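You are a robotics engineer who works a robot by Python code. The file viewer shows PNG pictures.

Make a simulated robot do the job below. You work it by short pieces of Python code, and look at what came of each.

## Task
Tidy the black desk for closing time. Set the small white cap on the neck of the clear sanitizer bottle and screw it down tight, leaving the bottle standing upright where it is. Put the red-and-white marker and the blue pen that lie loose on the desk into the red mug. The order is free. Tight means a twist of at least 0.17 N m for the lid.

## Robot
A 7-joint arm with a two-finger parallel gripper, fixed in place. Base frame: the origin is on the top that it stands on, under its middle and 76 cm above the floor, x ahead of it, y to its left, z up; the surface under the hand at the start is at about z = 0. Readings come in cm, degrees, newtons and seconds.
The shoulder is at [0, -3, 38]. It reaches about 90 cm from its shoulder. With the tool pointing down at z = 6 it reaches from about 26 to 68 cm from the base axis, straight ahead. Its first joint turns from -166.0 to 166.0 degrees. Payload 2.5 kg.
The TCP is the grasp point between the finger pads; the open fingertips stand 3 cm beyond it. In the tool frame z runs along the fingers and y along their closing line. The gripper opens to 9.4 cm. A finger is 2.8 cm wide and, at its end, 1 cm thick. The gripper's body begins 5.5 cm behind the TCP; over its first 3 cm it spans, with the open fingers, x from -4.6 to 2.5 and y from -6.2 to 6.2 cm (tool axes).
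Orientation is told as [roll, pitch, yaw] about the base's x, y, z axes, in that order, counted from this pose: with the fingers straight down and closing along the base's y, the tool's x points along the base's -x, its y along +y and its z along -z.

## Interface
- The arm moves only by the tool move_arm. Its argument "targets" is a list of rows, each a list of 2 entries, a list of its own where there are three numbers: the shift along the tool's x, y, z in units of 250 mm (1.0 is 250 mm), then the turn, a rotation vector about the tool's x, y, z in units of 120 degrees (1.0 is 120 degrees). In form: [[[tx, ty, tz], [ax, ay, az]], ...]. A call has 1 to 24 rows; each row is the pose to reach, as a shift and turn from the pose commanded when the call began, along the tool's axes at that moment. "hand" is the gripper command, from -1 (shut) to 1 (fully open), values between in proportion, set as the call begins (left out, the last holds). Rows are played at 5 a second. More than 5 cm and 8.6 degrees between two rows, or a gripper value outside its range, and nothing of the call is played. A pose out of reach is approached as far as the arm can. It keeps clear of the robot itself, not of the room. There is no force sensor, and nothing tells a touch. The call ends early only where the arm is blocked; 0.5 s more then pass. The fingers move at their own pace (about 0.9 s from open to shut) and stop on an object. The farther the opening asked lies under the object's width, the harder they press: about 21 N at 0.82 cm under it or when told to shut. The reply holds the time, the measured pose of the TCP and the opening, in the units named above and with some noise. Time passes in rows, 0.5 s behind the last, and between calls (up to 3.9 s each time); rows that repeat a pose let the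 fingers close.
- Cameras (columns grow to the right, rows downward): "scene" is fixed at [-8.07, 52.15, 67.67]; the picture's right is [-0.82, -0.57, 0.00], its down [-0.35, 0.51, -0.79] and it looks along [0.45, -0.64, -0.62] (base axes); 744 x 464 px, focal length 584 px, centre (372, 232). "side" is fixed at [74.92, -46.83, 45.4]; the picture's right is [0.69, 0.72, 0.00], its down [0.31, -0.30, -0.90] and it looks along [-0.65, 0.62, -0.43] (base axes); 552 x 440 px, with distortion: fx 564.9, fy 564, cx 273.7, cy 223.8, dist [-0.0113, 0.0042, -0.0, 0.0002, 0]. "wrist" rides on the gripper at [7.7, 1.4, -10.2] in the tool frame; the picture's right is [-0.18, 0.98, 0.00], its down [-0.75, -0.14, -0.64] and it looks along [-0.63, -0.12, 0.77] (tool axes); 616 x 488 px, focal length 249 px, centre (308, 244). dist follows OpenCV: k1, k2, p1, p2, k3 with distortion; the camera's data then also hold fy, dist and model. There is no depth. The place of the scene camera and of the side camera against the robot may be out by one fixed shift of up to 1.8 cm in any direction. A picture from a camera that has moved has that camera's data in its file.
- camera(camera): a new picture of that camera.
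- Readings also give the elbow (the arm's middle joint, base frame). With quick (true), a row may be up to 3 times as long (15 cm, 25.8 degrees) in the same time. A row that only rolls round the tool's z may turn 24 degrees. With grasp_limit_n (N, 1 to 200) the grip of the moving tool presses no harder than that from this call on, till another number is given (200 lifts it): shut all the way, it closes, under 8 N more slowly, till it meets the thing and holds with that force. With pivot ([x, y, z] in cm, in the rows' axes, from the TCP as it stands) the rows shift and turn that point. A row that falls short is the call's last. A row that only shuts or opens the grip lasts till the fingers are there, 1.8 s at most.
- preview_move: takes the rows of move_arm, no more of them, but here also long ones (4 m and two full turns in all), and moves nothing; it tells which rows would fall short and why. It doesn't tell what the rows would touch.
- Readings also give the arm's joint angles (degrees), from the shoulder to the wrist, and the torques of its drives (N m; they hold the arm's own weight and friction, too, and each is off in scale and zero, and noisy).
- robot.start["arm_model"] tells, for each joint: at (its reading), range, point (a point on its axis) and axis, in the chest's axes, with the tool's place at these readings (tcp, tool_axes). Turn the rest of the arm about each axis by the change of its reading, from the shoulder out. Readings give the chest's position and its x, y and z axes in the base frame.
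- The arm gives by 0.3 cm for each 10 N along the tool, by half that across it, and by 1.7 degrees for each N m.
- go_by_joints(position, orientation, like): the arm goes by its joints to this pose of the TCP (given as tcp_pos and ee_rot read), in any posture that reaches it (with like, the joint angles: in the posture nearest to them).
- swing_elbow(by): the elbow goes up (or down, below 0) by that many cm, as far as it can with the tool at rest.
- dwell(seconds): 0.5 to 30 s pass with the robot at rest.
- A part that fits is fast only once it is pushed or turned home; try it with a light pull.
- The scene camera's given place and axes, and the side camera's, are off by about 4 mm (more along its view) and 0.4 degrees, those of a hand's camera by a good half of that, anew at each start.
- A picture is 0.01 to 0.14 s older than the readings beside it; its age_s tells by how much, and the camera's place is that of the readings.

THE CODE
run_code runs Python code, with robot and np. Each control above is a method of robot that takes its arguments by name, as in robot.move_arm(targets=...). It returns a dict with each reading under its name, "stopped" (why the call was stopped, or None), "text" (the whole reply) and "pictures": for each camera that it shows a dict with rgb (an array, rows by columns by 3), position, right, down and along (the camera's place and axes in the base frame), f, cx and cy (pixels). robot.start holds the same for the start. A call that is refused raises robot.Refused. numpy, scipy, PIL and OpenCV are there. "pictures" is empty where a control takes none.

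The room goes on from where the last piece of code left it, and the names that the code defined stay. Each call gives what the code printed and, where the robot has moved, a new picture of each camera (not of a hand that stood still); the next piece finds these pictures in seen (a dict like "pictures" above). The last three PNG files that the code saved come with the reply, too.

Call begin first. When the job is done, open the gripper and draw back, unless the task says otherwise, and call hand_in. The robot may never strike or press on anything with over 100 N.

Request:
begin()

```text
The code runs in /workdir/runs/start0.
t: 0.0
tcp_pos: [48.39, 7.74, 36.31]
ee_rot: [0.0, 0.0, 0.0]
width: 9.38
joint angles: [-11.0, 25.9, 1.9, 93.1, -0.9, 61.0, 13.2]
joint torques: [-0.25, -16.02, 0.97, -5.95, -0.07, -0.08, -0.03]
elbow: [19.08, 0.88, 69.65]
chest position: [0.03, -0.08, 37.98]
chest axes: [[1.0, 0.0, 0.0], [0.0, 1.0, 0.0], [0.0, 0.0, 1.0]]
at 0 s; pictures: scene, wrist, side
```

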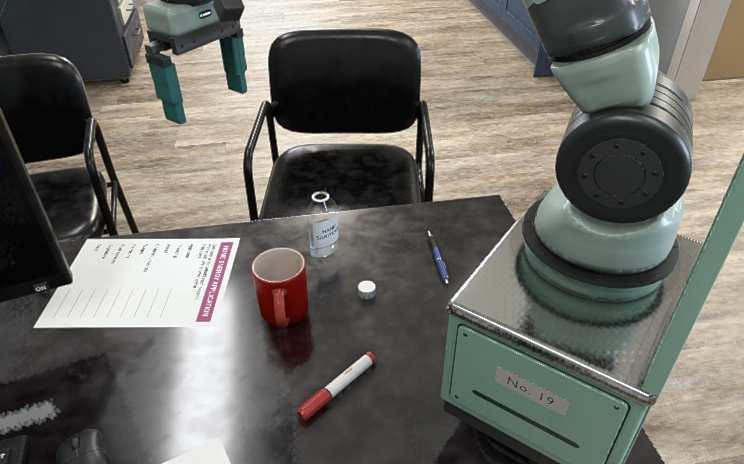

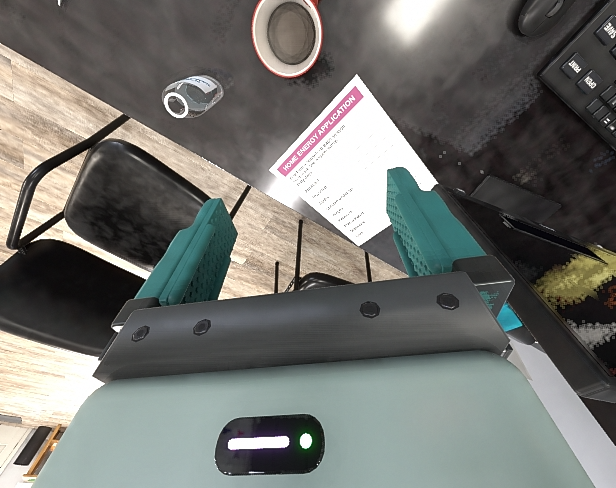

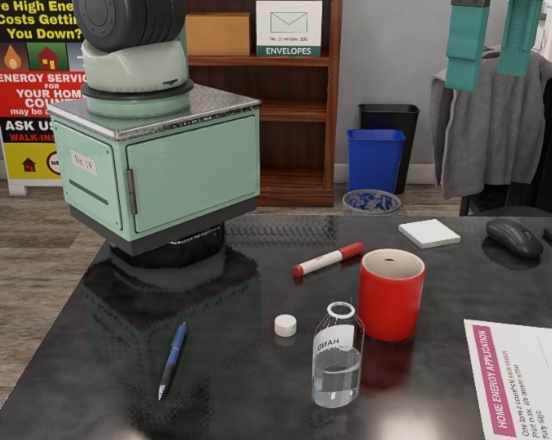

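```python
from PIL import Image
import cv2
s=robot.start
for k,v in s.items():
    if k!='pictures': print(k,v)
for k,p in s['pictures'].items():
    print(k,{a:b for a,b in p.items() if a!='rgb'})
def crop(p,box,z,name):
    im=Image.fromarray(p['rgb']).crop(box); im=im.resize((im.width*z,im.height*z),Image.BICUBIC); im.save(name)
crop(s['pictures']['scene'],(230,170,480,440),4,'a.png')
crop(s['pictures']['side'],(140,220,450,430),4,'b.png')
crop(s['pictures']['wrist'],(130,0,380,150),4,'c.png')
```

```text
stopped None
text t: 0.0
tcp_pos: [48.39, 7.74, 36.31]
ee_rot: [0.0, 0.0, 0.0]
width: 9.38
joint angles: [-11.0, 25.9, 1.9, 93.1, -0.9, 61.0, 13.2]
joint torques: [-0.25, -16.02, 0.97, -5.95, -0.07, -0.08, -0.03]
elbow: [19.08, 0.88, 69.65]
chest position: [0.03, -0.08, 37.98]
chest axes: [[1.0, 0.0, 0.0], [0.0, 1.0, 0.0], [0.0, 0.0, 1.0]]
t 0.0
tcp_pos [48.39, 7.74, 36.31]
ee_rot [0.0, 0.0, 0.0]
width 9.38
joint angles [-11.0, 25.9, 1.9, 93.1, -0.9, 61.0, 13.2]
joint torques [-0.25, -16.02, 0.97, -5.95, -0.07, -0.08, -0.03]
elbow [19.08, 0.88, 69.65]
chest position [0.03, -0.08, 37.98]
chest axes [[1.0, 0.0, 0.0], [0.0, 1.0, 0.0], [0.0, 0.0, 1.0]]
arm_model {'at': [-11.02, 25.92, 1.9, 93.07, -0.93, 61.0, 13.19], 'range': [[-164.0, 164.0], [-84.0, 118.0], [-147.0, 147.0], [2.0, 147.0], [-164.0, 164.0], [-115.0, 115.0], [-172.0, 172.0]], 'point': [[0.0, -3.0, -11.0], [0.0, -3.0, 0.0], [4.71, -2.08, 9.87], [18.96, 0.82, 31.26], [29.57, 3.24, 29.5], [48.35, 7.65, 18.81], [48.35, 7.65, 11.81]], 'axis': [[0.0, 0.0, -1.0], [-0.1912, 0.9815, 0.0], [0.4291, 0.0836, 0.8994], [-0.2204, 0.9753, 0.0145], [0.8517, 0.1997, -0.4844], [-0.2281, 0.9736, 0.0003], [0.0003, 0.0004, -1.0]], 'slides': [False, False, False, False, False, False, False], 'tcp': [48.36, 7.65, -1.69], 'tool_axes':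 [[-1.0, 0.0001, -0.0003], [0.0001, 1.0, 0.0004], [0.0003, 0.0004, -1.0]]}
scene {'position': array([-8.07, 52.15, 67.67]), 'right': array([-0.8193, -0.5734,  0.    ]), 'down': array([-0.3549,  0.5071, -0.7854]), 'along': array([ 0.4504, -0.6435, -0.6189]), 'f': 584.5, 'cx': 372.0, 'cy': 232.0, 'age_s': 0.066}
wrist {'position': array([40.72,  9.07, 46.75]), 'right': array([1.833e-01, 9.831e-01, 9.000e-04]), 'down': array([ 0.7533, -0.141 ,  0.6424]), 'along': array([ 0.6317, -0.1171, -0.7664]), 'f': 249.0, 'cx': 308.0, 'cy': 244.0, 'age_s': 0.036}
side {'position': array([ 74.92, -46.83,  45.4 ]), 'right': array([0.692 , 0.7219, 0.    ]), 'down': array([ 0.3119, -0.299 , -0.9018]), 'along': array([-0.6511,  0.6241, -0.4321]), 'f': 564.9, 'cx': 273.7, 'cy': 223.8, 'fy': 564.0, 'dist': array([-0.0113,  0.0042, -0.    ,  0.0002,  0.    ]), 'model': 'radial', 'age_s': 0.109}
at 0 s; pictures: a.png, b.png, c.png
```

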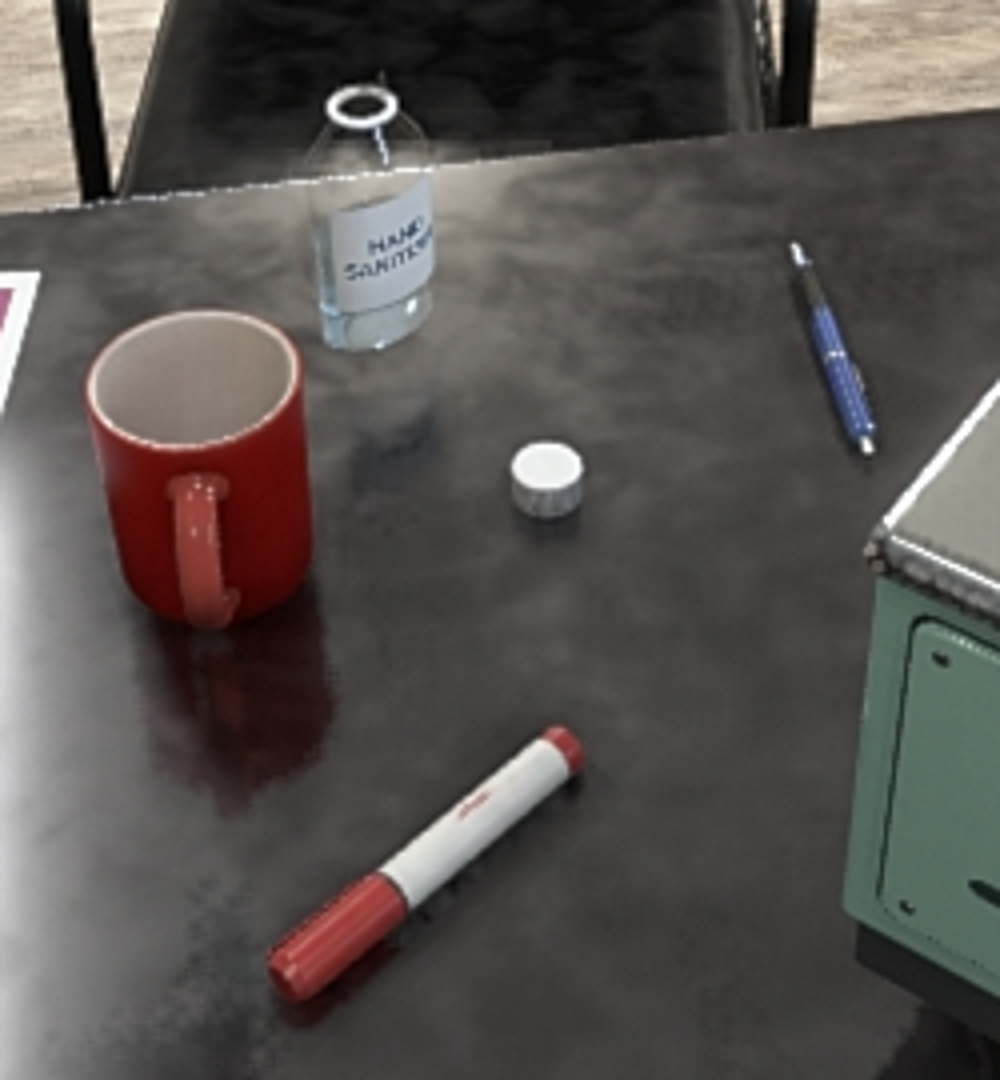

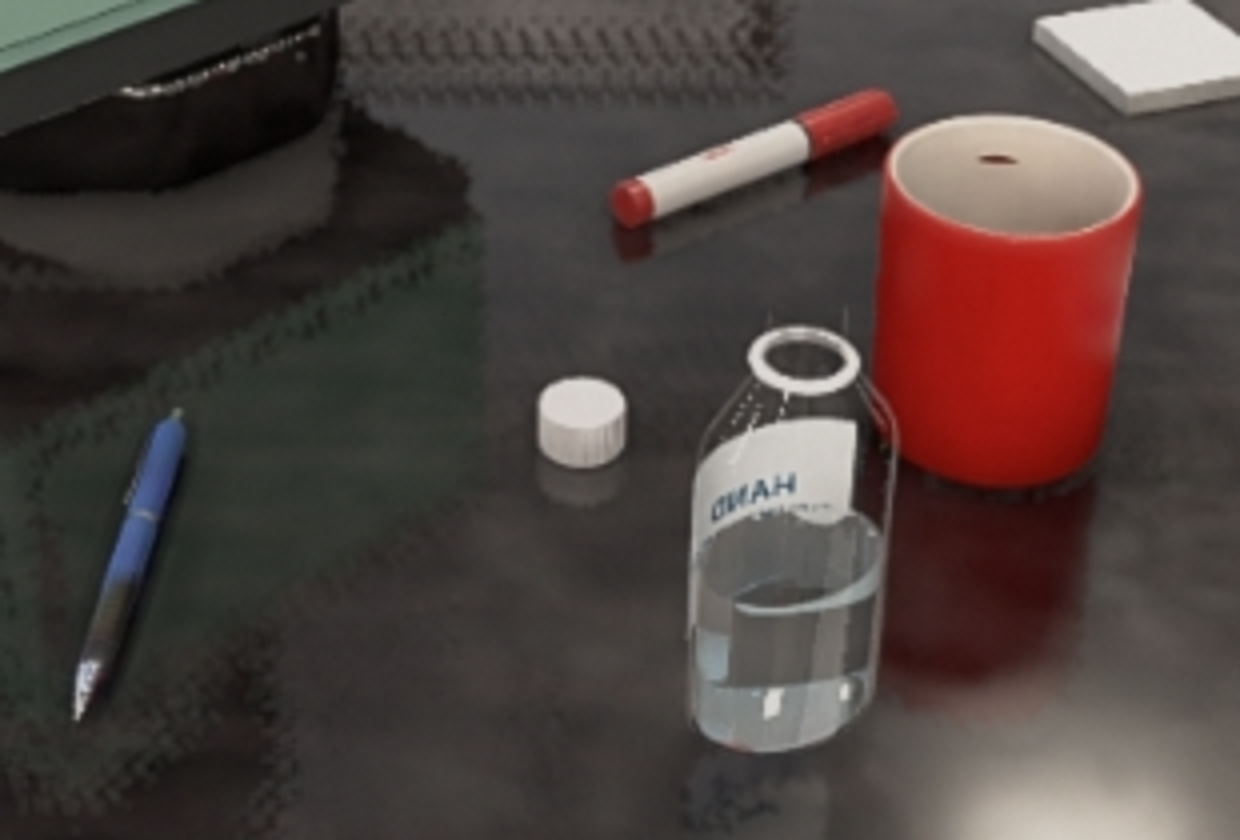

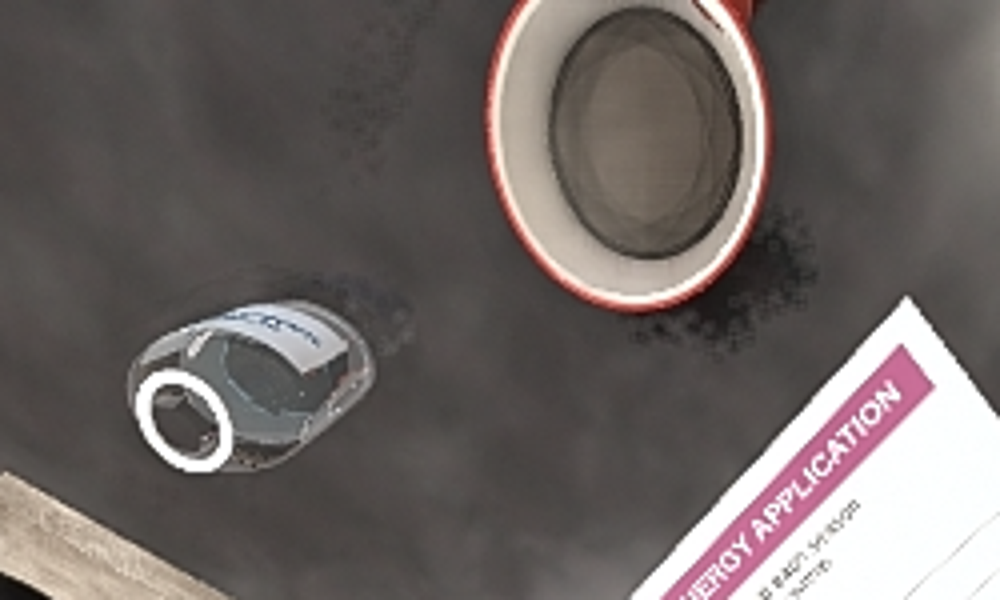

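```python
from scipy.spatial.transform import Rotation as Rot
np.set_printoptions(precision=2,suppress=True)
def ray(p,u,v):
    fy=p.get('fy',p['f'])
    x=(u-p['cx'])/p['f']; y=(v-p['cy'])/fy
    if p.get('dist') is not None:
        K=np.array([[p['f'],0,p['cx']],[0,fy,p['cy']],[0,0,1]])
        x,y=cv2.undistortPoints(np.array([[[u,v]]],float),K,np.array(p['dist'],float))[0,0]
    d=np.array(p['along'])+x*np.array(p['right'])+y*np.array(p['down'])
    return np.array(p['position'],float),d/np.linalg.norm(d)
def onz(p,u,v,z):
    o,d=ray(p,u,v); return o+d*(z-o[2])/d[2]
def tri(*obs):
    A=np.zeros((3,3));b=np.zeros(3);rs=[]
    for p,u,v in obs:
        o,d=ray(p,u,v);M=np.eye(3)-np.outer(d,d);A+=M;b+=M@o;rs.append((o,M))
    X=np.linalg.solve(A,b)
    return X,[round(float(np.linalg.norm(M@(X-o))),2) for o,M in rs]
def proj(p,X):
    d=np.array(X,float)-p['position']; z=d@p['along']; x=d@p['right']/z;y=d@p['down']/z
    if p.get('dist') is not None:
        k=p['dist'];r2=x*x+y*y;f=1+k[0]*r2+k[1]*r2*r2;x*=f;y*=f
    return np.array([p['cx']+p['f']*x,p['cy']+p.get('fy',p['f'])*y])
P0=s['pictures'];S,D,W=P0['scene'],P0['side'],P0['wrist']
sc=lambda x,y:(S,230+x/4-.5,170+y/4-.5); sd=lambda x,y:(D,140+x/4-.5,220+y/4-.5); wr=lambda x,y:(W,130+x/4-.5,y/4-.5)
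print('ring',tri(sc(362,106),sd(804,359)),tri(sc(362,106),sd(804,359),wr(184,421)))
print('cap top',tri(sc(547,465),sd(582,401)))
print('mug rim',tri(sc(195,380),sd(1013,176)),tri(sc(195,380),sd(1013,176),wr(628,125)))
print('marker tail',tri(sc(568,745),sd(630,203)))
print('marker cap',tri(sc(288,980),sd(885,108)))
print('pen tip',tri(sc(794,243),sd(77,718)))
print('pen end',tri(sc(869,452),sd(178,411)))
```

```text
ring (array([44.69, -8.28, 12.42]), [0.05, 0.05]) (array([44.43, -8.11, 12.39]), [0.23, 0.15, 0.26])
cap top (array([32.09, -3.69,  2.43]), [0.04, 0.04])
mug rim (array([40.64,  6.78, 10.23]), [0.02, 0.02]) (array([40.31,  6.89, 10.27]), [0.24, 0.26, 0.41])
marker tail (array([23.5 ,  7.28,  1.83]), [0.07, 0.07])
marker cap (array([25.38, 20.46,  1.8 ]), [0.04, 0.04])
pen tip (array([ 32.01, -23.11,   1.39]), [0.02, 0.02])
pen end (array([ 22.28, -12.75,   1.46]), [0.02, 0.02])
at 0 s; pictures: none, as the robot has not moved
```

```python
R0=np.diag([-1.,1,-1])
def RR(roll=0,pitch=0,yaw=0): return Rot.from_euler('xyz',[roll,pitch,yaw],degrees=True).as_matrix()@R0
def eul(R): return Rot.from_matrix(R@R0).as_euler('xyz',degrees=True)
cmd={'p':np.array([48.36,7.68,36.30]),'R':RR()}
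log=[]
def mkrows(poses):
    p0,Rc=cmd['p'],cmd['R']
    return [[list(map(float,Rc.T@(p-p0)/25.)),list(map(float,np.degrees(Rot.from_matrix(Rc.T@R).as_rotvec())/120.))] for p,R in poses]
def interp(p0,Ra,p1,Rb,step=3.,ast=7.,n=None):
    rv=Rot.from_matrix(Ra.T@Rb).as_rotvec()
    if n is None: n=max(1,int(np.ceil(np.linalg.norm(p1-p0)/step)),int(np.ceil(np.degrees(np.linalg.norm(rv))/ast)))
    return [(p0+(p1-p0)*i/n,Ra@Rot.from_rotvec(rv*i/n).as_matrix()) for i in range(1,n+1)]
def show(r):
    print('t',r['t'],'tcp',r['tcp_pos'],'rot',r['ee_rot'],'w',r['width'],'| cmd',cmd['p'],eul(cmd['R']),'stopped',r['stopped'])
    print('   q',r['joint angles'],'tau',r['joint torques'])
def play(poses,quiet=False,**kw):
    global last
    for i in range(0,len(poses),24):
        ch=poses[i:i+24]
        r=robot.move_arm(targets=mkrows(ch),**kw); last=r
        cmd['p'],cmd['R']=ch[-1][0].copy(),ch[-1][1].copy()
        log.append({k:v for k,v in r.items() if k!='pictures'})
        if r['stopped']:
            print('STOPPED',r['text']); raise RuntimeError('stopped')
    if not quiet: show(r)
    return r
def go(p=None,R=None,step=3.,ast=7.,hold=0,quiet=False,**kw):
    p=cmd['p'] if p is None else np.array(p,float); R=cmd['R'] if R is None else R
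    ps=interp(cmd['p'],cmd['R'],p,R,step,ast); ps+= [ps[-1]]*hold
    return play(ps,quiet=quiet,**kw)
def prev(*wps):
    ps=[];p,R=cmd['p'],cmd['R']
    for a,b in wps:
        ps.append((np.array(a,float),b))
    r=robot.preview_move(targets=mkrows(ps)); print(r['text'])
def cam(n): return robot.camera(camera=n)['pictures'][n]
print('monitor corner',tri((S,72,282),(W,437,187)))
r=go([36,-3,26],RR())
print(r['text']); print(r['pictures'].keys())
V={}
V['w1']=cam('wrist')
print({a:b for a,b in V['w1'].items() if a!='rgb'})
```

```text
monitor corner (array([63.19, 26.28,  9.6 ]), [0.08, 0.08])
t 1.9 tcp [36.15, -3.09, 26.07] rot [0.1, -0.1, 0.0] w 9.38 | cmd [36. -3. 26.] [0. 0. 0.] stopped None
   q [0.0, 18.3, -0.2, 128.1, 0.3, 33.5, -0.4] tau [-0.55, -12.22, 0.42, -3.67, -0.18, 0.04, 0.0]
t: 1.9
tcp_pos: [36.15, -3.09, 26.07]
ee_rot: [0.1, -0.1, 0.0]
width: 9.38
joint angles: [0.0, 18.3, -0.2, 128.1, 0.3, 33.5, -0.4]
joint torques: [-0.55, -12.22, 0.42, -3.67, -0.18, 0.04, 0.0]
elbow: [15.34, -3.17, 71.46]
joints allow a turn about the tool's z of: [240.0, -230.0]
chest position: [0.03, -0.08, 37.98]
chest axes: [[1.0, 0.0, 0.0], [0.0, 1.0, 0.0], [0.0, 0.0, 1.0]]
dict_keys([])
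{'position': array([28.42, -1.7 , 36.42]), 'right': array([0.18, 0.98, 0.  ]), 'down': array([ 0.75, -0.14,  0.64]), 'along': array([ 0.63, -0.12, -0.76]), 'f': 249.0, 'cx': 308.0, 'cy': 244.0, 'age_s': 0.039}
at 2 s; pictures: scene, wrist, side
```

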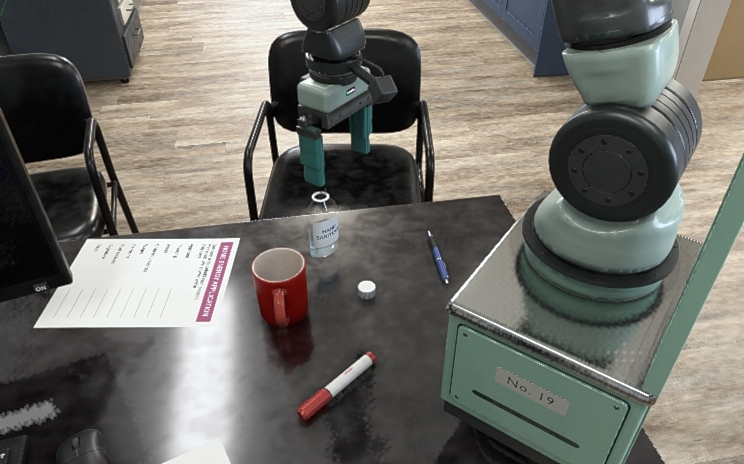

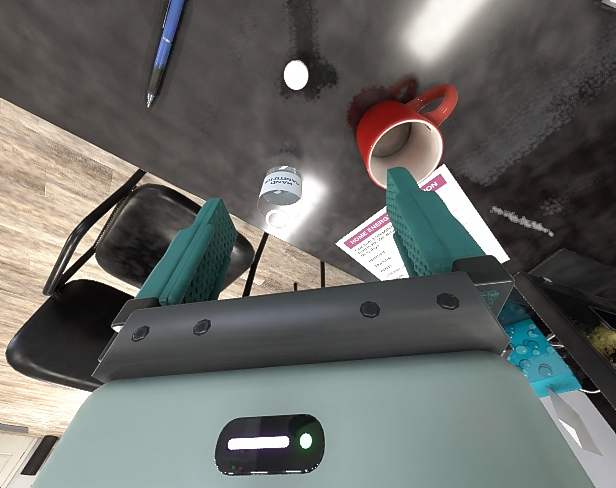

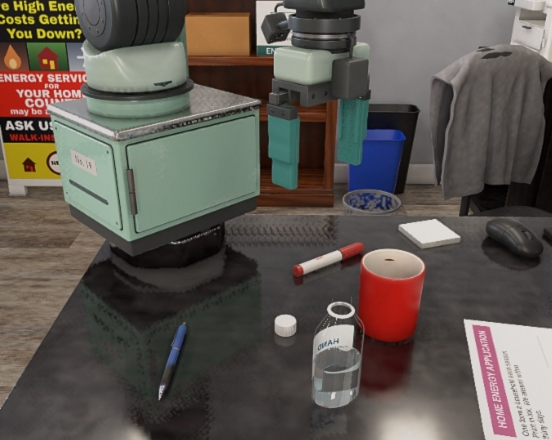

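```python
V['s1']=seen['scene'];V['d1']=seen['side']
crop(seen['side'],(250,0,390,200),5,'a.png')
crop(seen['scene'],(280,40,410,200),6,'b.png')
prev(([32,-4,16],RR()),([34,-12,20],RR(0,0,40)),([28,14,14],RR(0,0,0)),([27,-18,14],RR(0,0,-45)))
```

```text
every row is in reach
at 2 s; pictures: scene, wrist, side, a.png, b.png
```

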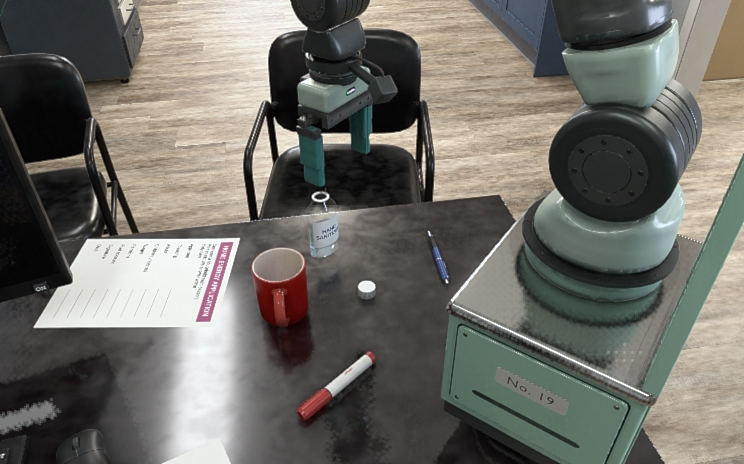

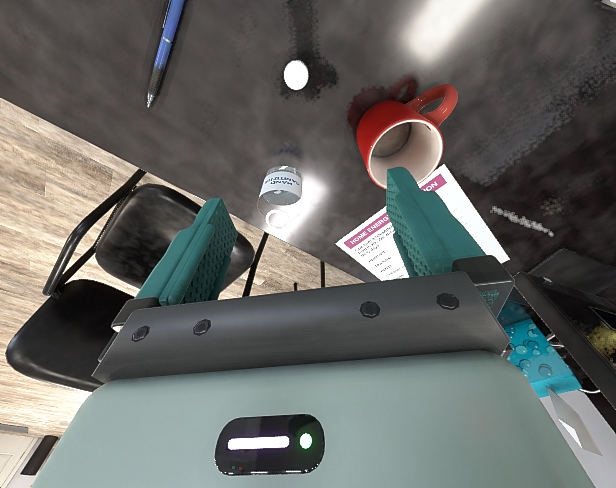

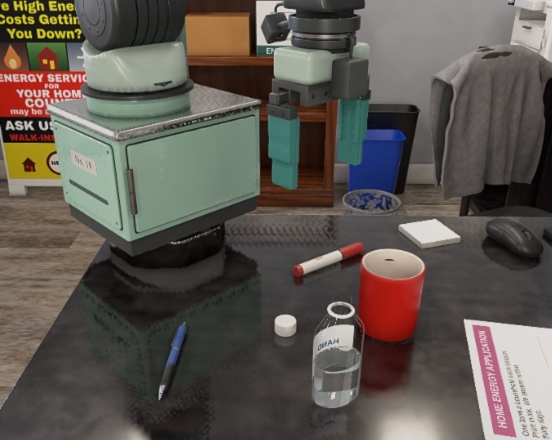

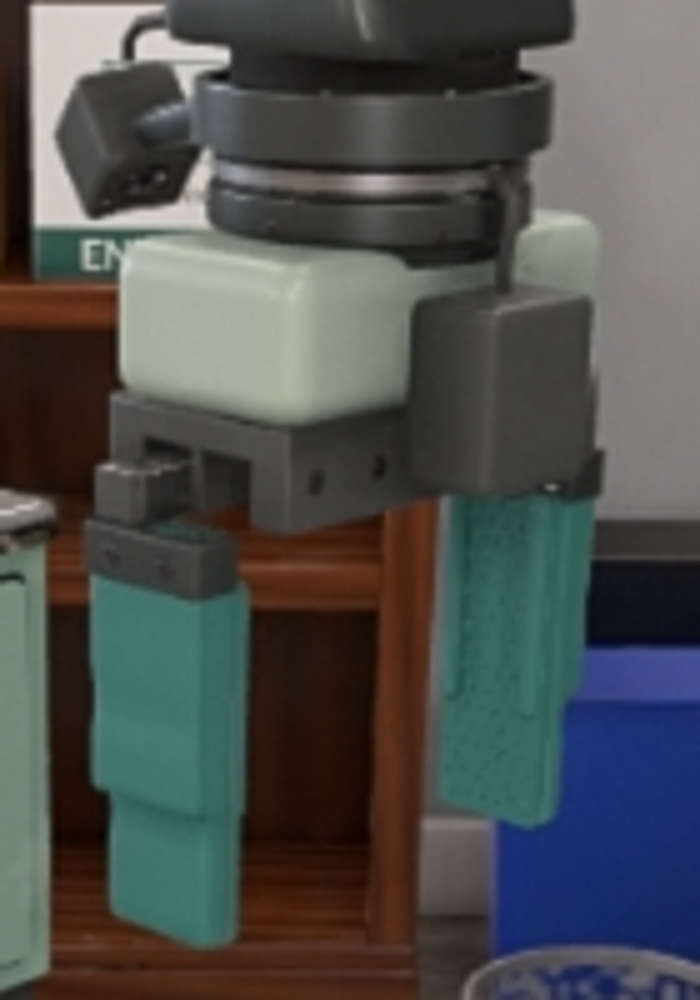

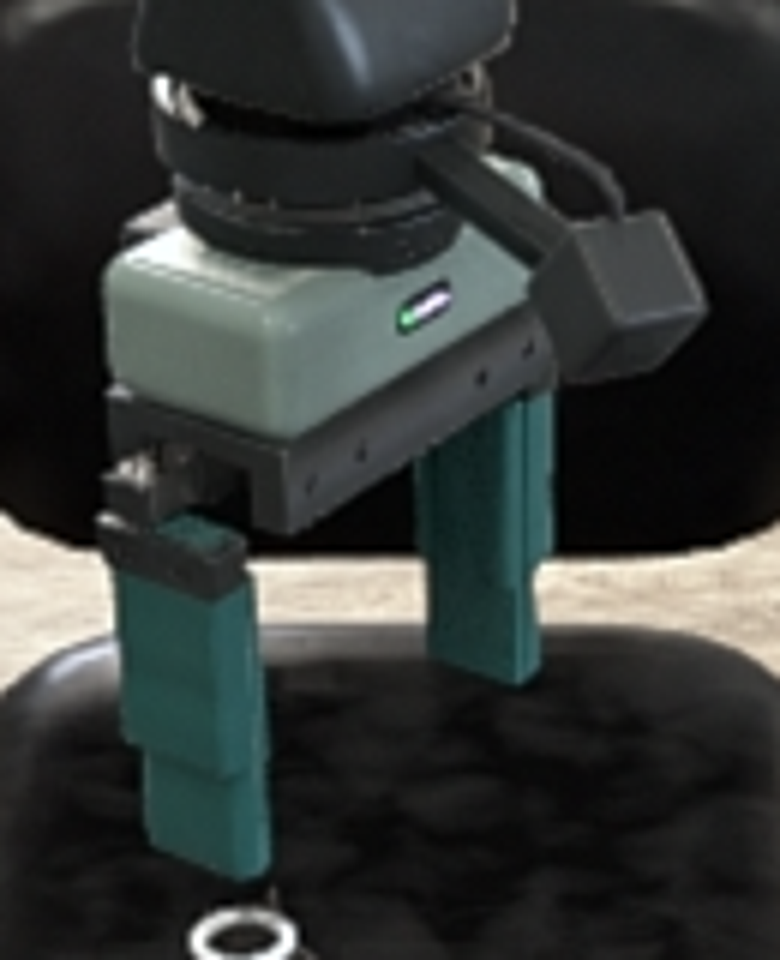

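```python
def snap(name,cams=('wrist',)):
    for c in cams:
        r=robot.camera(camera=c); p=dict(r['pictures'][c]); p['cmdp']=cmd['p'].copy();p['cmdR']=cmd['R'].copy()
        p['tcp']=r.get('tcp_pos');p['rot']=r.get('ee_rot')
        V[name+'_'+c[:2]]=p
def montage(items,name,cols=3):
    ims=[]
    for p,c,h,z in items:
        x0,y0=int(round(c[0]-h)),int(round(c[1]-h))
        im=Image.fromarray(p['rgb']).crop((x0,y0,x0+2*h,y0+2*h)).resize((2*h*z,2*h*z),Image.BICUBIC); ims.append(im)
        print('crop origin',x0,y0,'zoom',z)
    w=max(i.width for i in ims); rows=(len(ims)+cols-1)//cols
    M=Image.new('RGB',(w*min(cols,len(ims)),w*rows))
    for i,im in enumerate(ims): M.paste(im,((i%cols)*w,(i//cols)*w))
    M.save(name)
B=np.array([44.2,-8.1,12.0])
go([44.2,-8.1,24],RR())
go([44.2,-8.1,19.5],RR(),hold=2); snap('b0')
for y in (90,170,-90):
    if y==-90: go(None,RR(0,0,0),ast=20,quiet=True)
    go(None,RR(0,0,y),ast=20,hold=2); snap('b%d'%y)
go(None,RR(0,0,0),ast=20,hold=2); snap('b0b')
ks=['b0_wr','b90_wr','b170_wr','b-90_wr']
montage([(V[k],proj(V[k],B)+[0,-15],55,5) for k in ks],'a.png',2)
for k in ks: print(k,V[k]['position'],V[k]['tcp'],V[k]['rot'],proj(V[k],B))
```

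```text
t 3.2 tcp [44.25, -7.98, 24.01] rot [0.1, 0.1, 0.0] w 9.38 | cmd [44.2 -8.1 24. ] [0. 0. 0.] stopped None
   q [6.2, 30.2, -0.7, 111.6, 0.7, 38.3, -7.3] tau [-0.43, -16.1, 0.57, -4.14, -0.17, -0.11, -0.01]
t 4.3 tcp [44.19, -8.08, 19.48] rot [0.0, 0.0, 0.0] w 9.38 | cmd [44.2 -8.1 19.5] [0. 0. 0.] stopped None
   q [6.2, 35.4, -0.6, 112.9, 0.7, 31.7, -7.3] tau [-0.36, -16.38, 0.55, -3.77, -0.12, -0.09, 0.0]
t 5.8 tcp [44.2, -8.01, 19.52] rot [0.2, 0.1, 90.3] w 9.38 | cmd [44.2 -8.1 19.5] [ 0.  0. 90.] stopped None
   q [24.0, 37.5, 22.4, 112.7, -24.4, 34.4, -75.7] tau [-0.53, -16.14, 2.67, -3.69, -0.03, -0.1, -0.01]
t 7.3 tcp [44.24, -8.02, 19.48] rot [0.1, 0.1, 170.2] w 9.38 | cmd [44.2 -8.1 19.5] [  0.   0. 170.] stopped None
   q [37.8, 43.2, 41.4, 112.7, -44.1, 41.0, -139.2] tau [-0.41, -16.21, 4.72, -3.39, 0.02, -0.18, 0.01]
t 11.0 tcp [44.15, -8.04, 19.43] rot [0.2, 0.1, -90.5] w 9.38 | cmd [44.2 -8.1 19.5] [  0.   0. -90.] stopped None
   q [-11.5, 37.7, -23.2, 112.9, 25.7, 34.2, 61.4] tau [0.08, -15.94, -1.07, -3.61, -0.17, -0.07, -0.09]
t 12.6 tcp [44.15, -8.0, 19.4] rot [0.2, 0.0, 0.2] w 9.38 | cmd [44.2 -8.1 19.5] [0. 0. 0.] stopped None
   q [6.4, 35.5, -0.2, 112.8, 0.6, 31.7, -7.4] tau [-0.1, -16.04, 0.8, -3.58, -0.03, -0.14, 0.0]
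crop origin 253 102 zoom 5
crop origin 255 100 zoom 5
crop origin 250 103 zoom 5
crop origin 251 101 zoom 5
b0_wr [36.52 -6.69 29.81] None None [308.35 171.62]
b90_wr [ 42.99 -15.74  29.89] None None [310.29 170.33]
b170_wr [ 51.54 -10.99  29.82] None None [305.17 172.83]
b-90_wr [45.77 -0.63 29.71] None None [305.53 170.72]
at 13 s; pictures: scene, wrist, side, a.png
```

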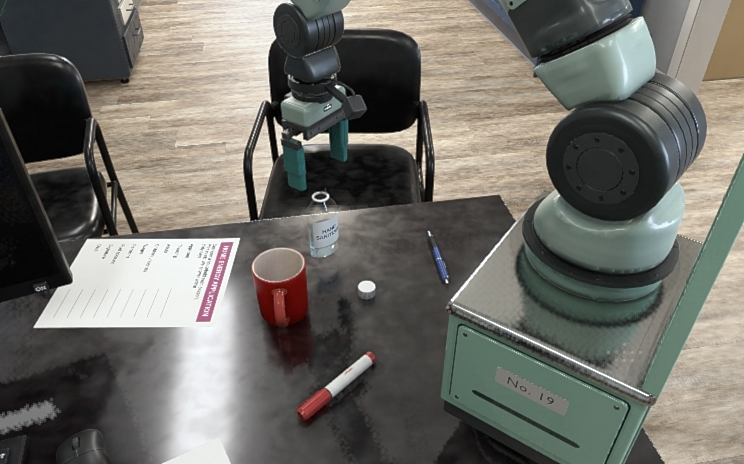

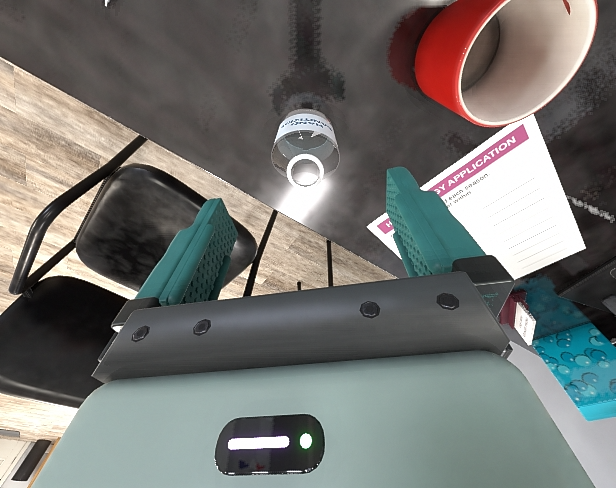

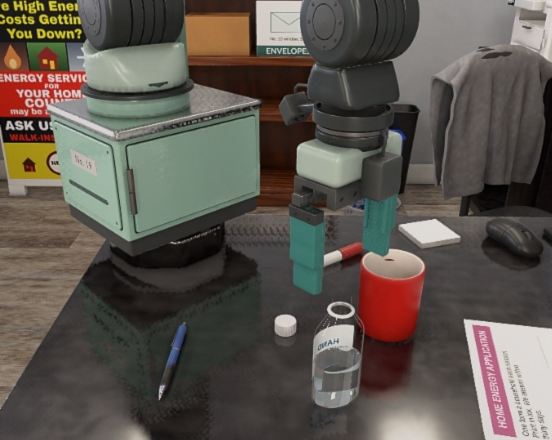

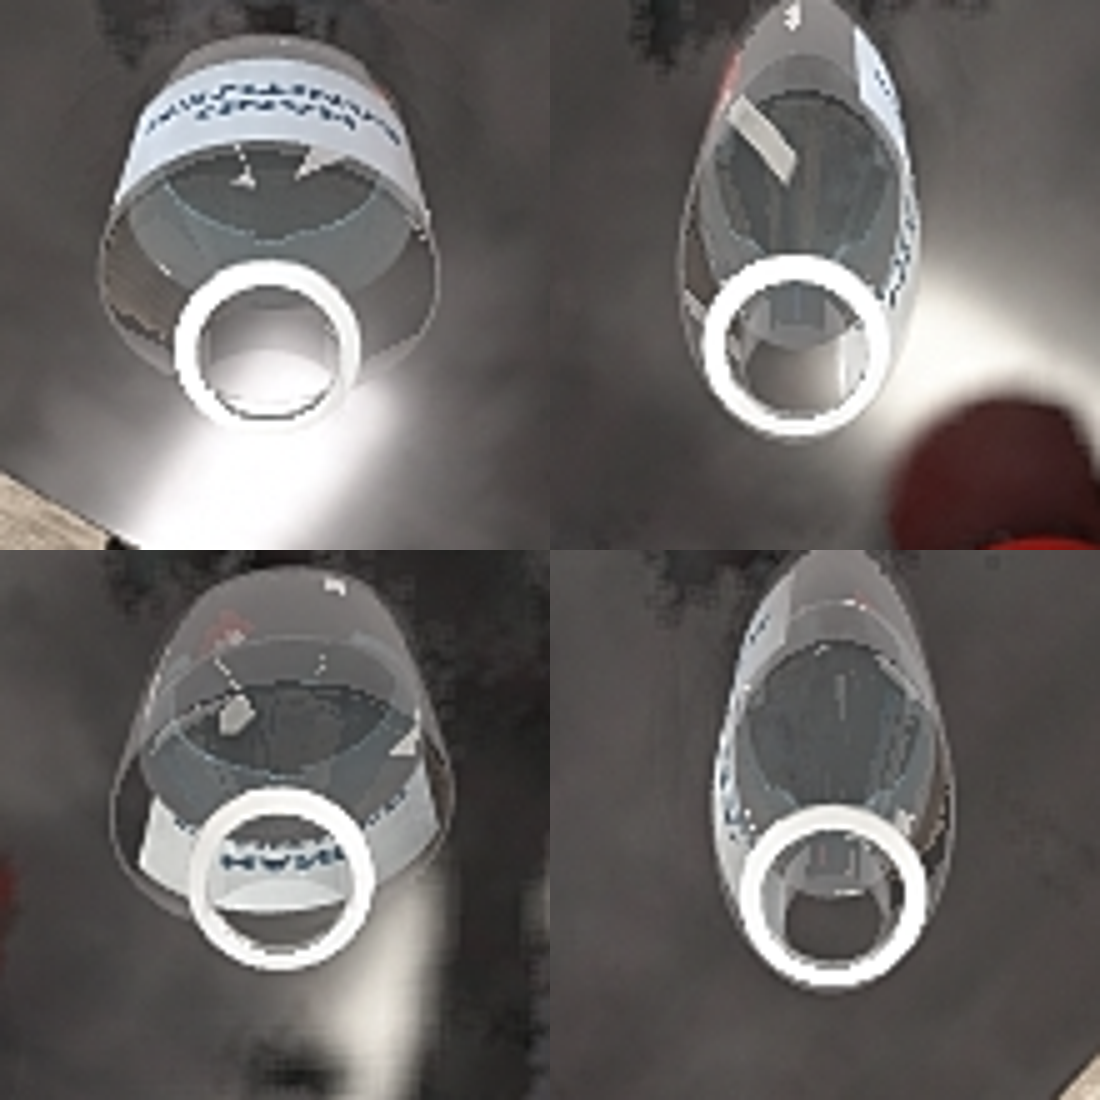

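```python
def avg(n,k=6):
    ps=[cam(n) for _ in range(k)]
    p=dict(ps[0]); p['rgb']=np.mean([q['rgb'].astype(float) for q in ps],0).round().astype(np.uint8)
    for a in ('position','right','down','along'): p[a]=np.mean([q[a] for q in ps],0)
    p['cmdp']=cmd['p'].copy();p['cmdR']=cmd['R'].copy()
    return p
go([40,-10,20],RR(0,0,0),hold=2)
a=avg('side');b=avg('scene');c=avg('wrist')
V['dA']=a;V['sA']=b;V['wA']=c
def gam(p,g=0.6):
    q=dict(p);q['rgb']=(255*(p['rgb']/255.)**g).astype(np.uint8);return q
crop(gam(a),(265,280,385,420),8,'a.png')
crop(gam(b),(290,175,390,310),8,'b.png')
u=proj(c,B).astype(int);print(u)
crop(gam(c,0.8),(u[0]-60,u[1]-90,u[0]+60,u[1]+40),8,'c.png')
print(last['t'])
```

```text
t 13.5 tcp [39.93, -9.97, 19.96] rot [0.1, 0.0, -0.1] w 9.38 | cmd [ 40. -10.  20.] [ 0.  0. -0.] stopped None
   q [9.9, 31.1, -0.1, 121.0, 0.5, 27.8, -10.4] tau [-0.56, -14.44, 0.64, -3.66, -0.17, 0.03, 0.02]
[339 209]
13.5
at 14 s; pictures: scene, wrist, side, a.png, b.png, c.png
```

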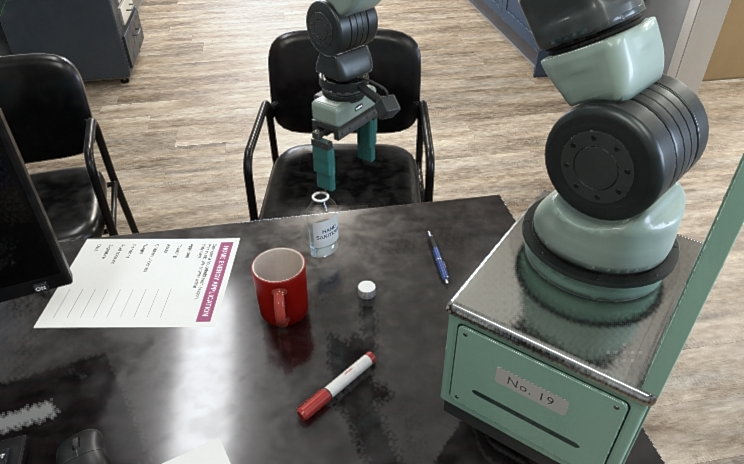

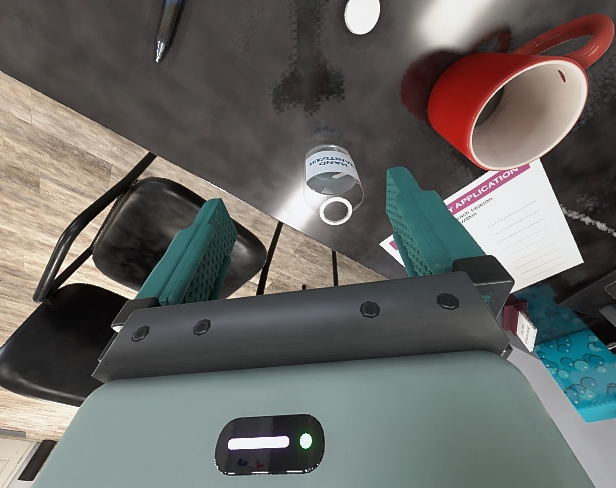

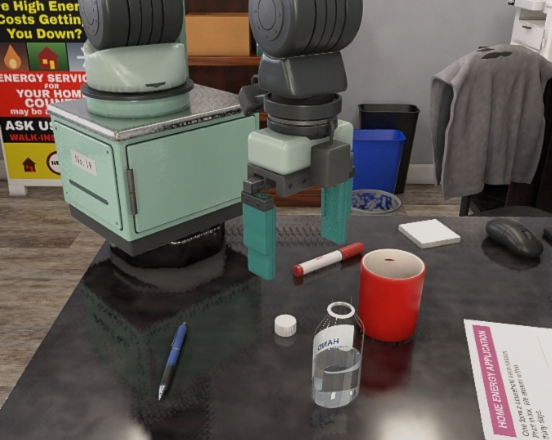

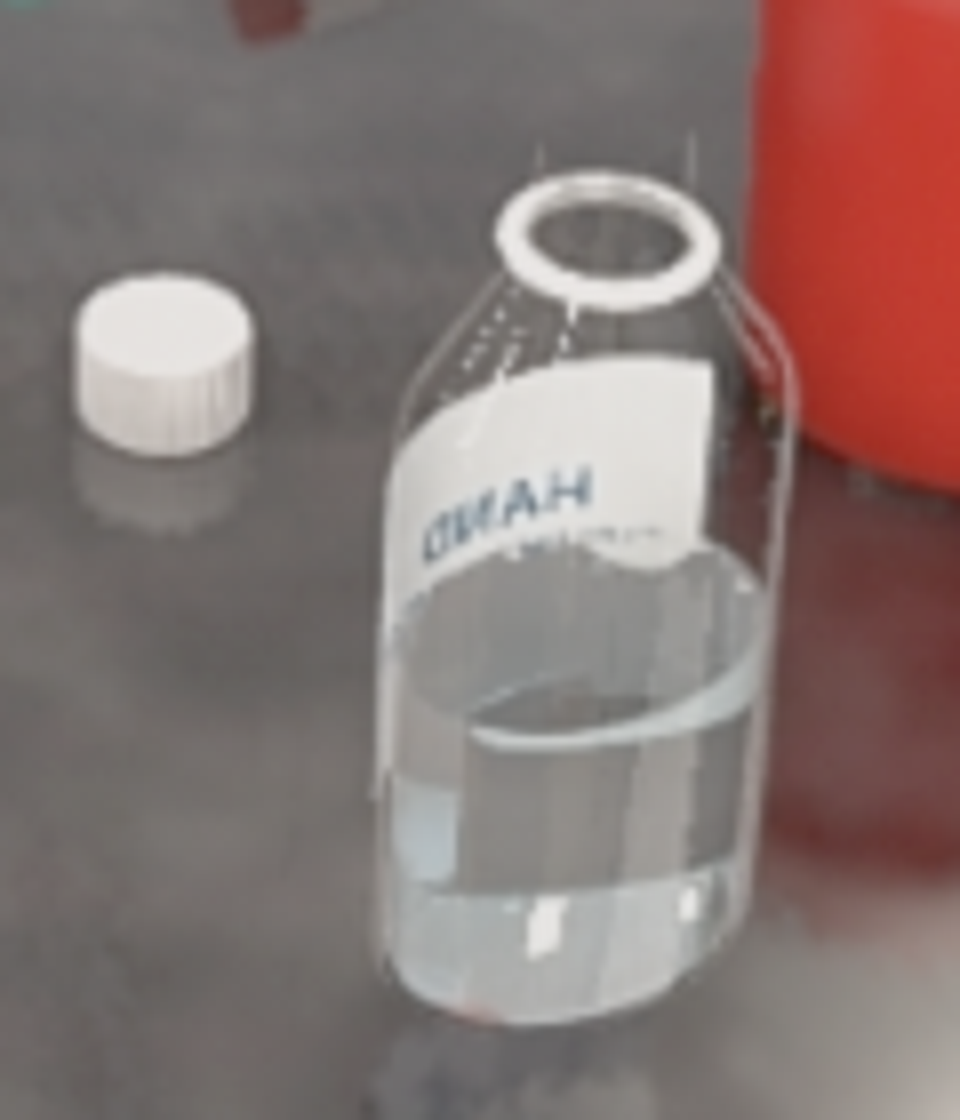

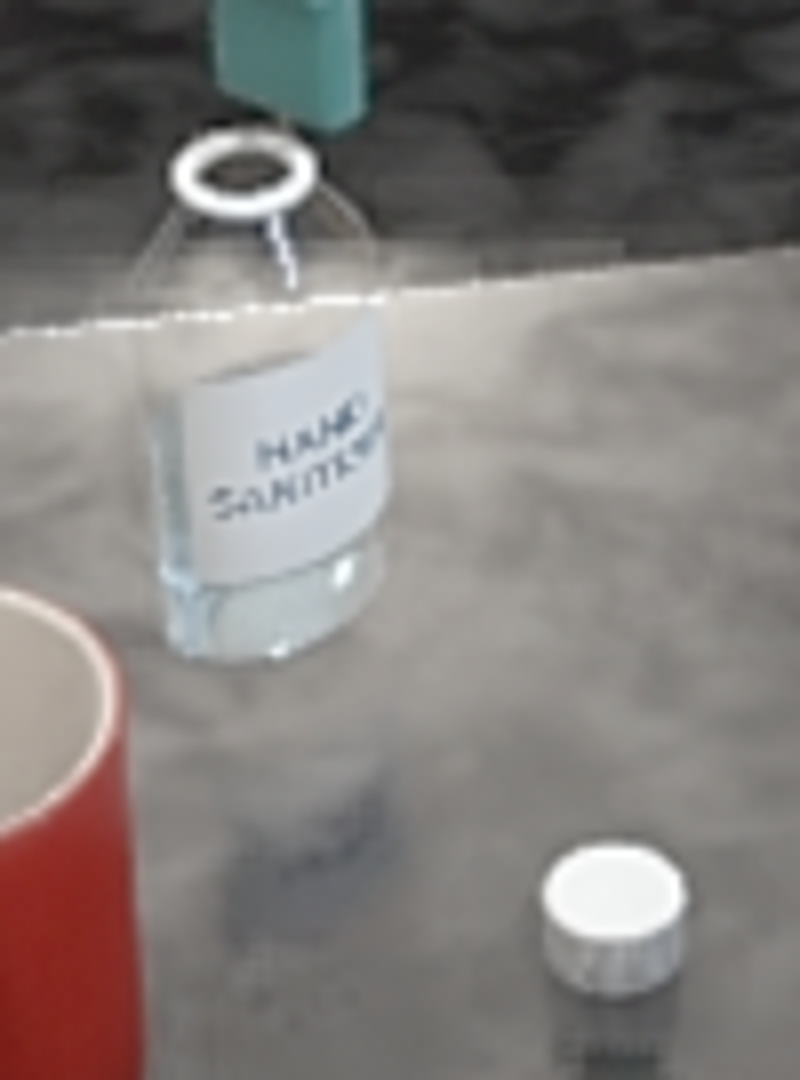

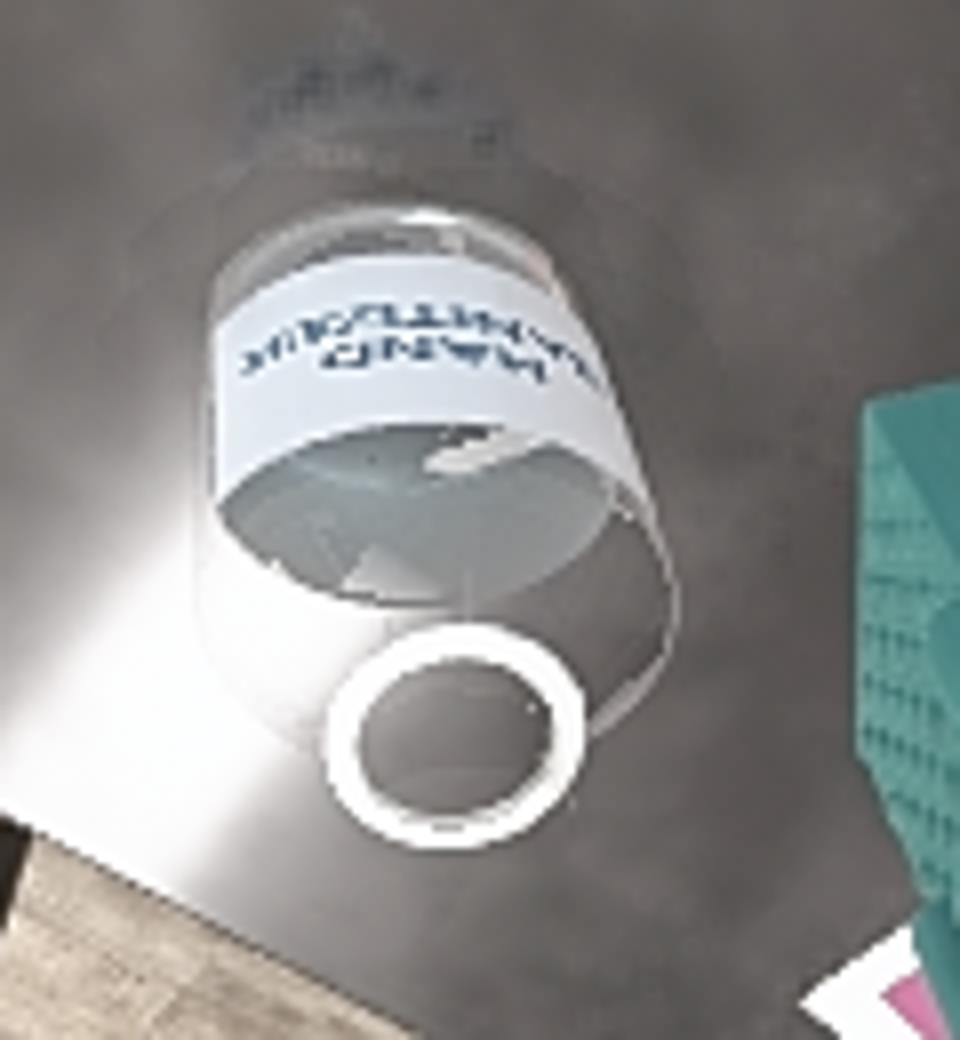

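```python
C=np.array([31.7,-3.55,1.8])
go([31.7,-3.55,20],RR())
go([31.7,-3.55,10],RR(),hold=2); V['c0']=avg('wrist',4)
go(None,RR(0,0,80),ast=20,hold=2); V['c80']=avg('wrist',4)
go(None,RR(0,0,0),ast=20,quiet=True)
go(None,RR(0,0,-80),ast=20,hold=2); V['c-80']=avg('wrist',4)
go(None,RR(0,0,0),ast=20,hold=2); V['c0b']=avg('wrist',4)
ks=['c0','c80','c-80','c0b']
montage([(V[k],proj(V[k],C),35,7) for k in ks],'a.png',2)
for k in ks: print(k,V[k]['position'],proj(V[k],C))
```

```text
t 14.8 tcp [31.74, -3.47, 19.88] rot [0.0, 0.0, -0.1] w 9.38 | cmd [31.7  -3.55 20.  ] [0. 0. 0.] stopped None
   q [0.5, 23.4, -0.6, 138.3, 1.1, 18.2, -2.0] tau [0.44, -12.13, 1.15, -2.15, 0.01, 0.03, -0.08]
t 16.0 tcp [31.67, -3.52, 9.94] rot [0.1, 0.1, -0.1] w 9.38 | cmd [31.7  -3.55 10.  ] [0. 0. 0.] stopped None
   q [1.3, 41.7, 0.2, 136.8, 1.4, 1.4, -2.5] tau [-0.26, -14.74, 0.9, -0.03, -0.12, -0.03, -0.04]
t 17.3 tcp [31.68, -3.55, 9.94] rot [0.0, 0.0, 80.4] w 9.38 | cmd [31.7  -3.55 10.  ] [ 0.  0. 80.] stopped None
   q [2.7, 41.8, 1.8, 136.8, -38.8, 1.9, -42.9] tau [-0.55, -14.04, 1.13, -0.57, 0.0, -0.02, 0.04]
t 20.0 tcp [31.74, -3.68, 10.03] rot [0.2, 0.1, -80.5] w 9.38 | cmd [31.7  -3.55 10.  ] [  0.   0. -80.] stopped None
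   q [0.1, 41.8, -1.2, 136.9, 41.1, 1.5, 38.3] tau [0.11, -14.98, 0.71, -0.11, -0.17, -0.09, -0.05]
t 21.5 tcp [31.79, -3.58, 9.98] rot [0.1, -0.3, 0.3] w 9.38 | cmd [31.7  -3.55 10.  ] [0. 0. 0.] stopped None
   q [1.1, 41.6, 0.1, 137.0, 0.9, 1.1, -2.1] tau [-0.57, -14.44, 0.65, -0.05, -0.01, -0.14, 0.02]
crop origin 274 131 zoom 7
crop origin 274 134 zoom 7
crop origin 272 130 zoom 7
crop origin 274 132 zoom 7
c0 [24.12 -2.31 20.31] [309.46 165.88]
c80 [ 29.03 -11.03  20.29] [309.07 169.48]
c-80 [31.87  4.01 20.29] [307.19 165.23]
c0b [23.97 -2.19 20.32] [308.85 166.79]
at 22 s; pictures: scene, wrist, side, a.png
```

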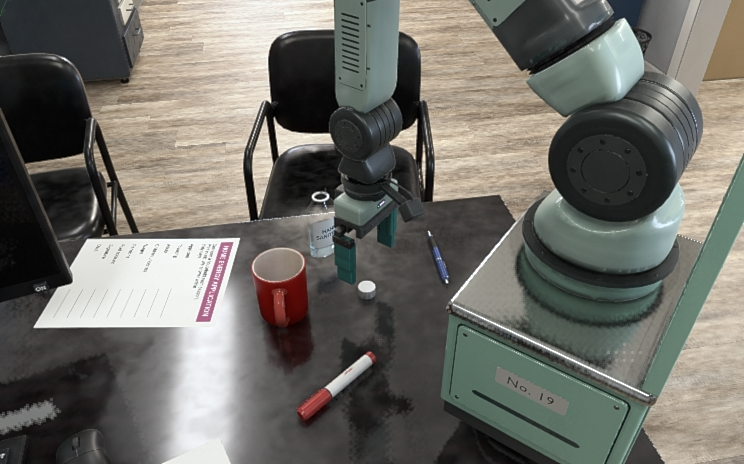

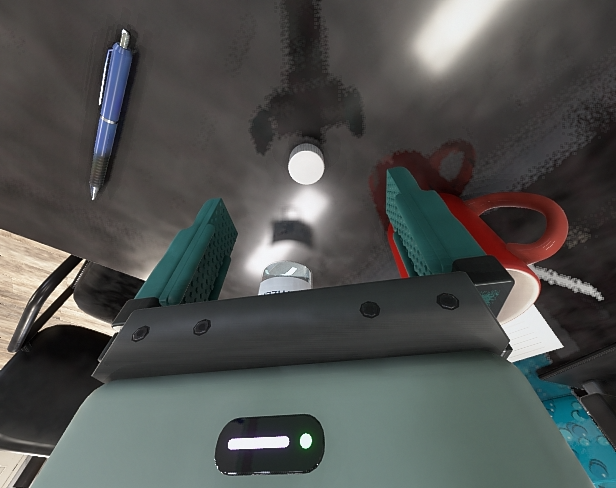

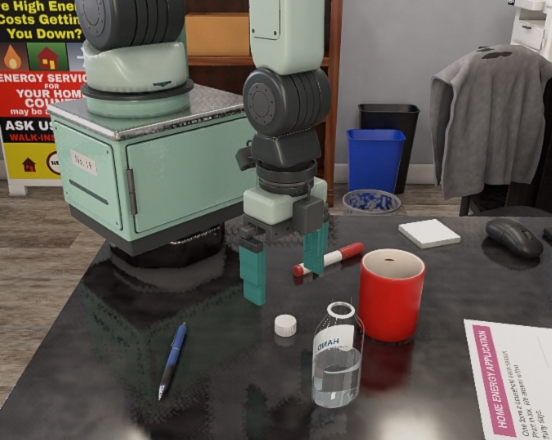

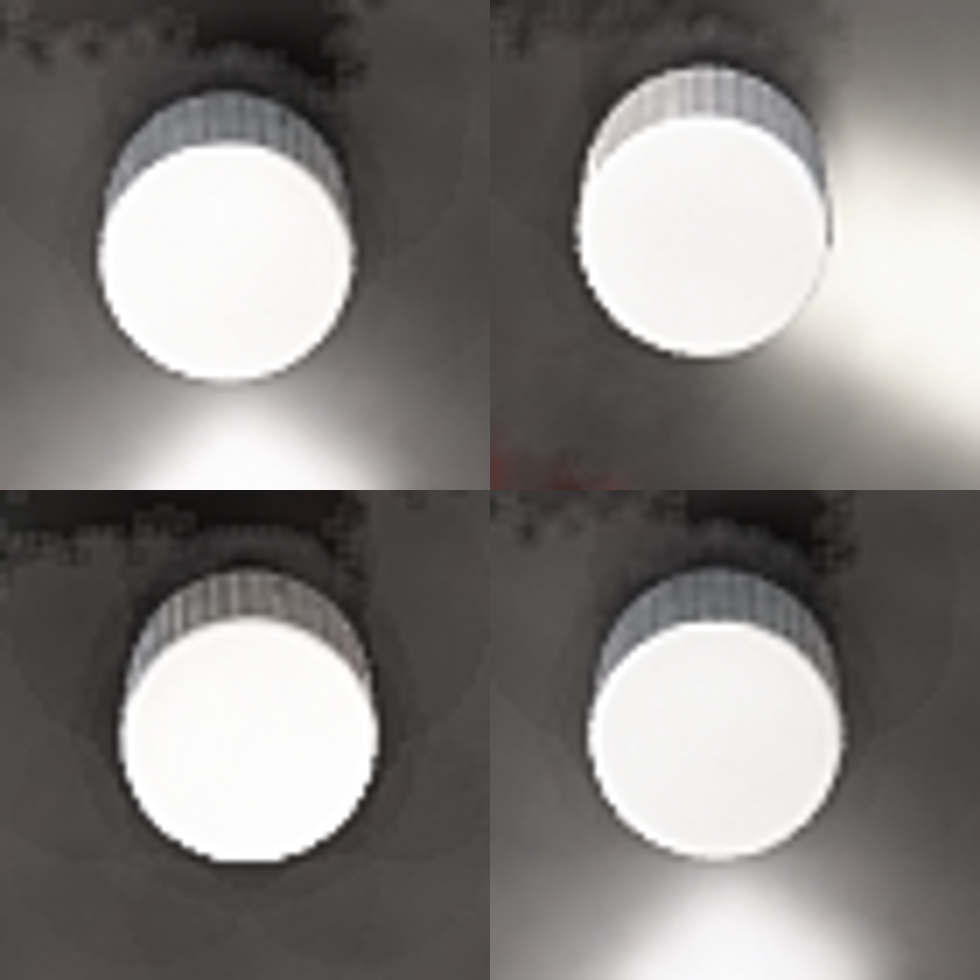

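```python
from scipy.optimize import least_squares
V['w0']=W
def blob(p,c,h=30,th=205):
    x0,y0=max(0,int(c[0]-h)),max(0,int(c[1]-h)); g=p['rgb'][y0:y0+2*h,x0:x0+2*h].min(2).astype(np.float32)
    g=cv2.resize(g,None,fx=4,fy=4,interpolation=cv2.INTER_CUBIC)
    n,l,st,ce=cv2.connectedComponentsWithStats((g>th).astype(np.uint8))
    i=l[int((c[1]-y0)*4),int((c[0]-x0)*4)]
    return np.array([x0,y0])+(ce[i]+.5)/4
print(blob(V['w1'],(296,75)), blob(V['c0'],(306,168)))
ks=['w0','w1','b0_wr','wA','b90_wr','b-90_wr']
ims=[V[k]['rgb'] for k in ['b90_wr','b170_wr','b-90_wr','c80']]
Image.fromarray(np.vstack([np.hstack([i[:330] for i in ims[:2]]),np.hstack([i[:330] for i in ims[2:]])])).save('a.png')
```

```text
[296.05  75.35] [306.19 168.45]
at 22 s; pictures: a.png
```

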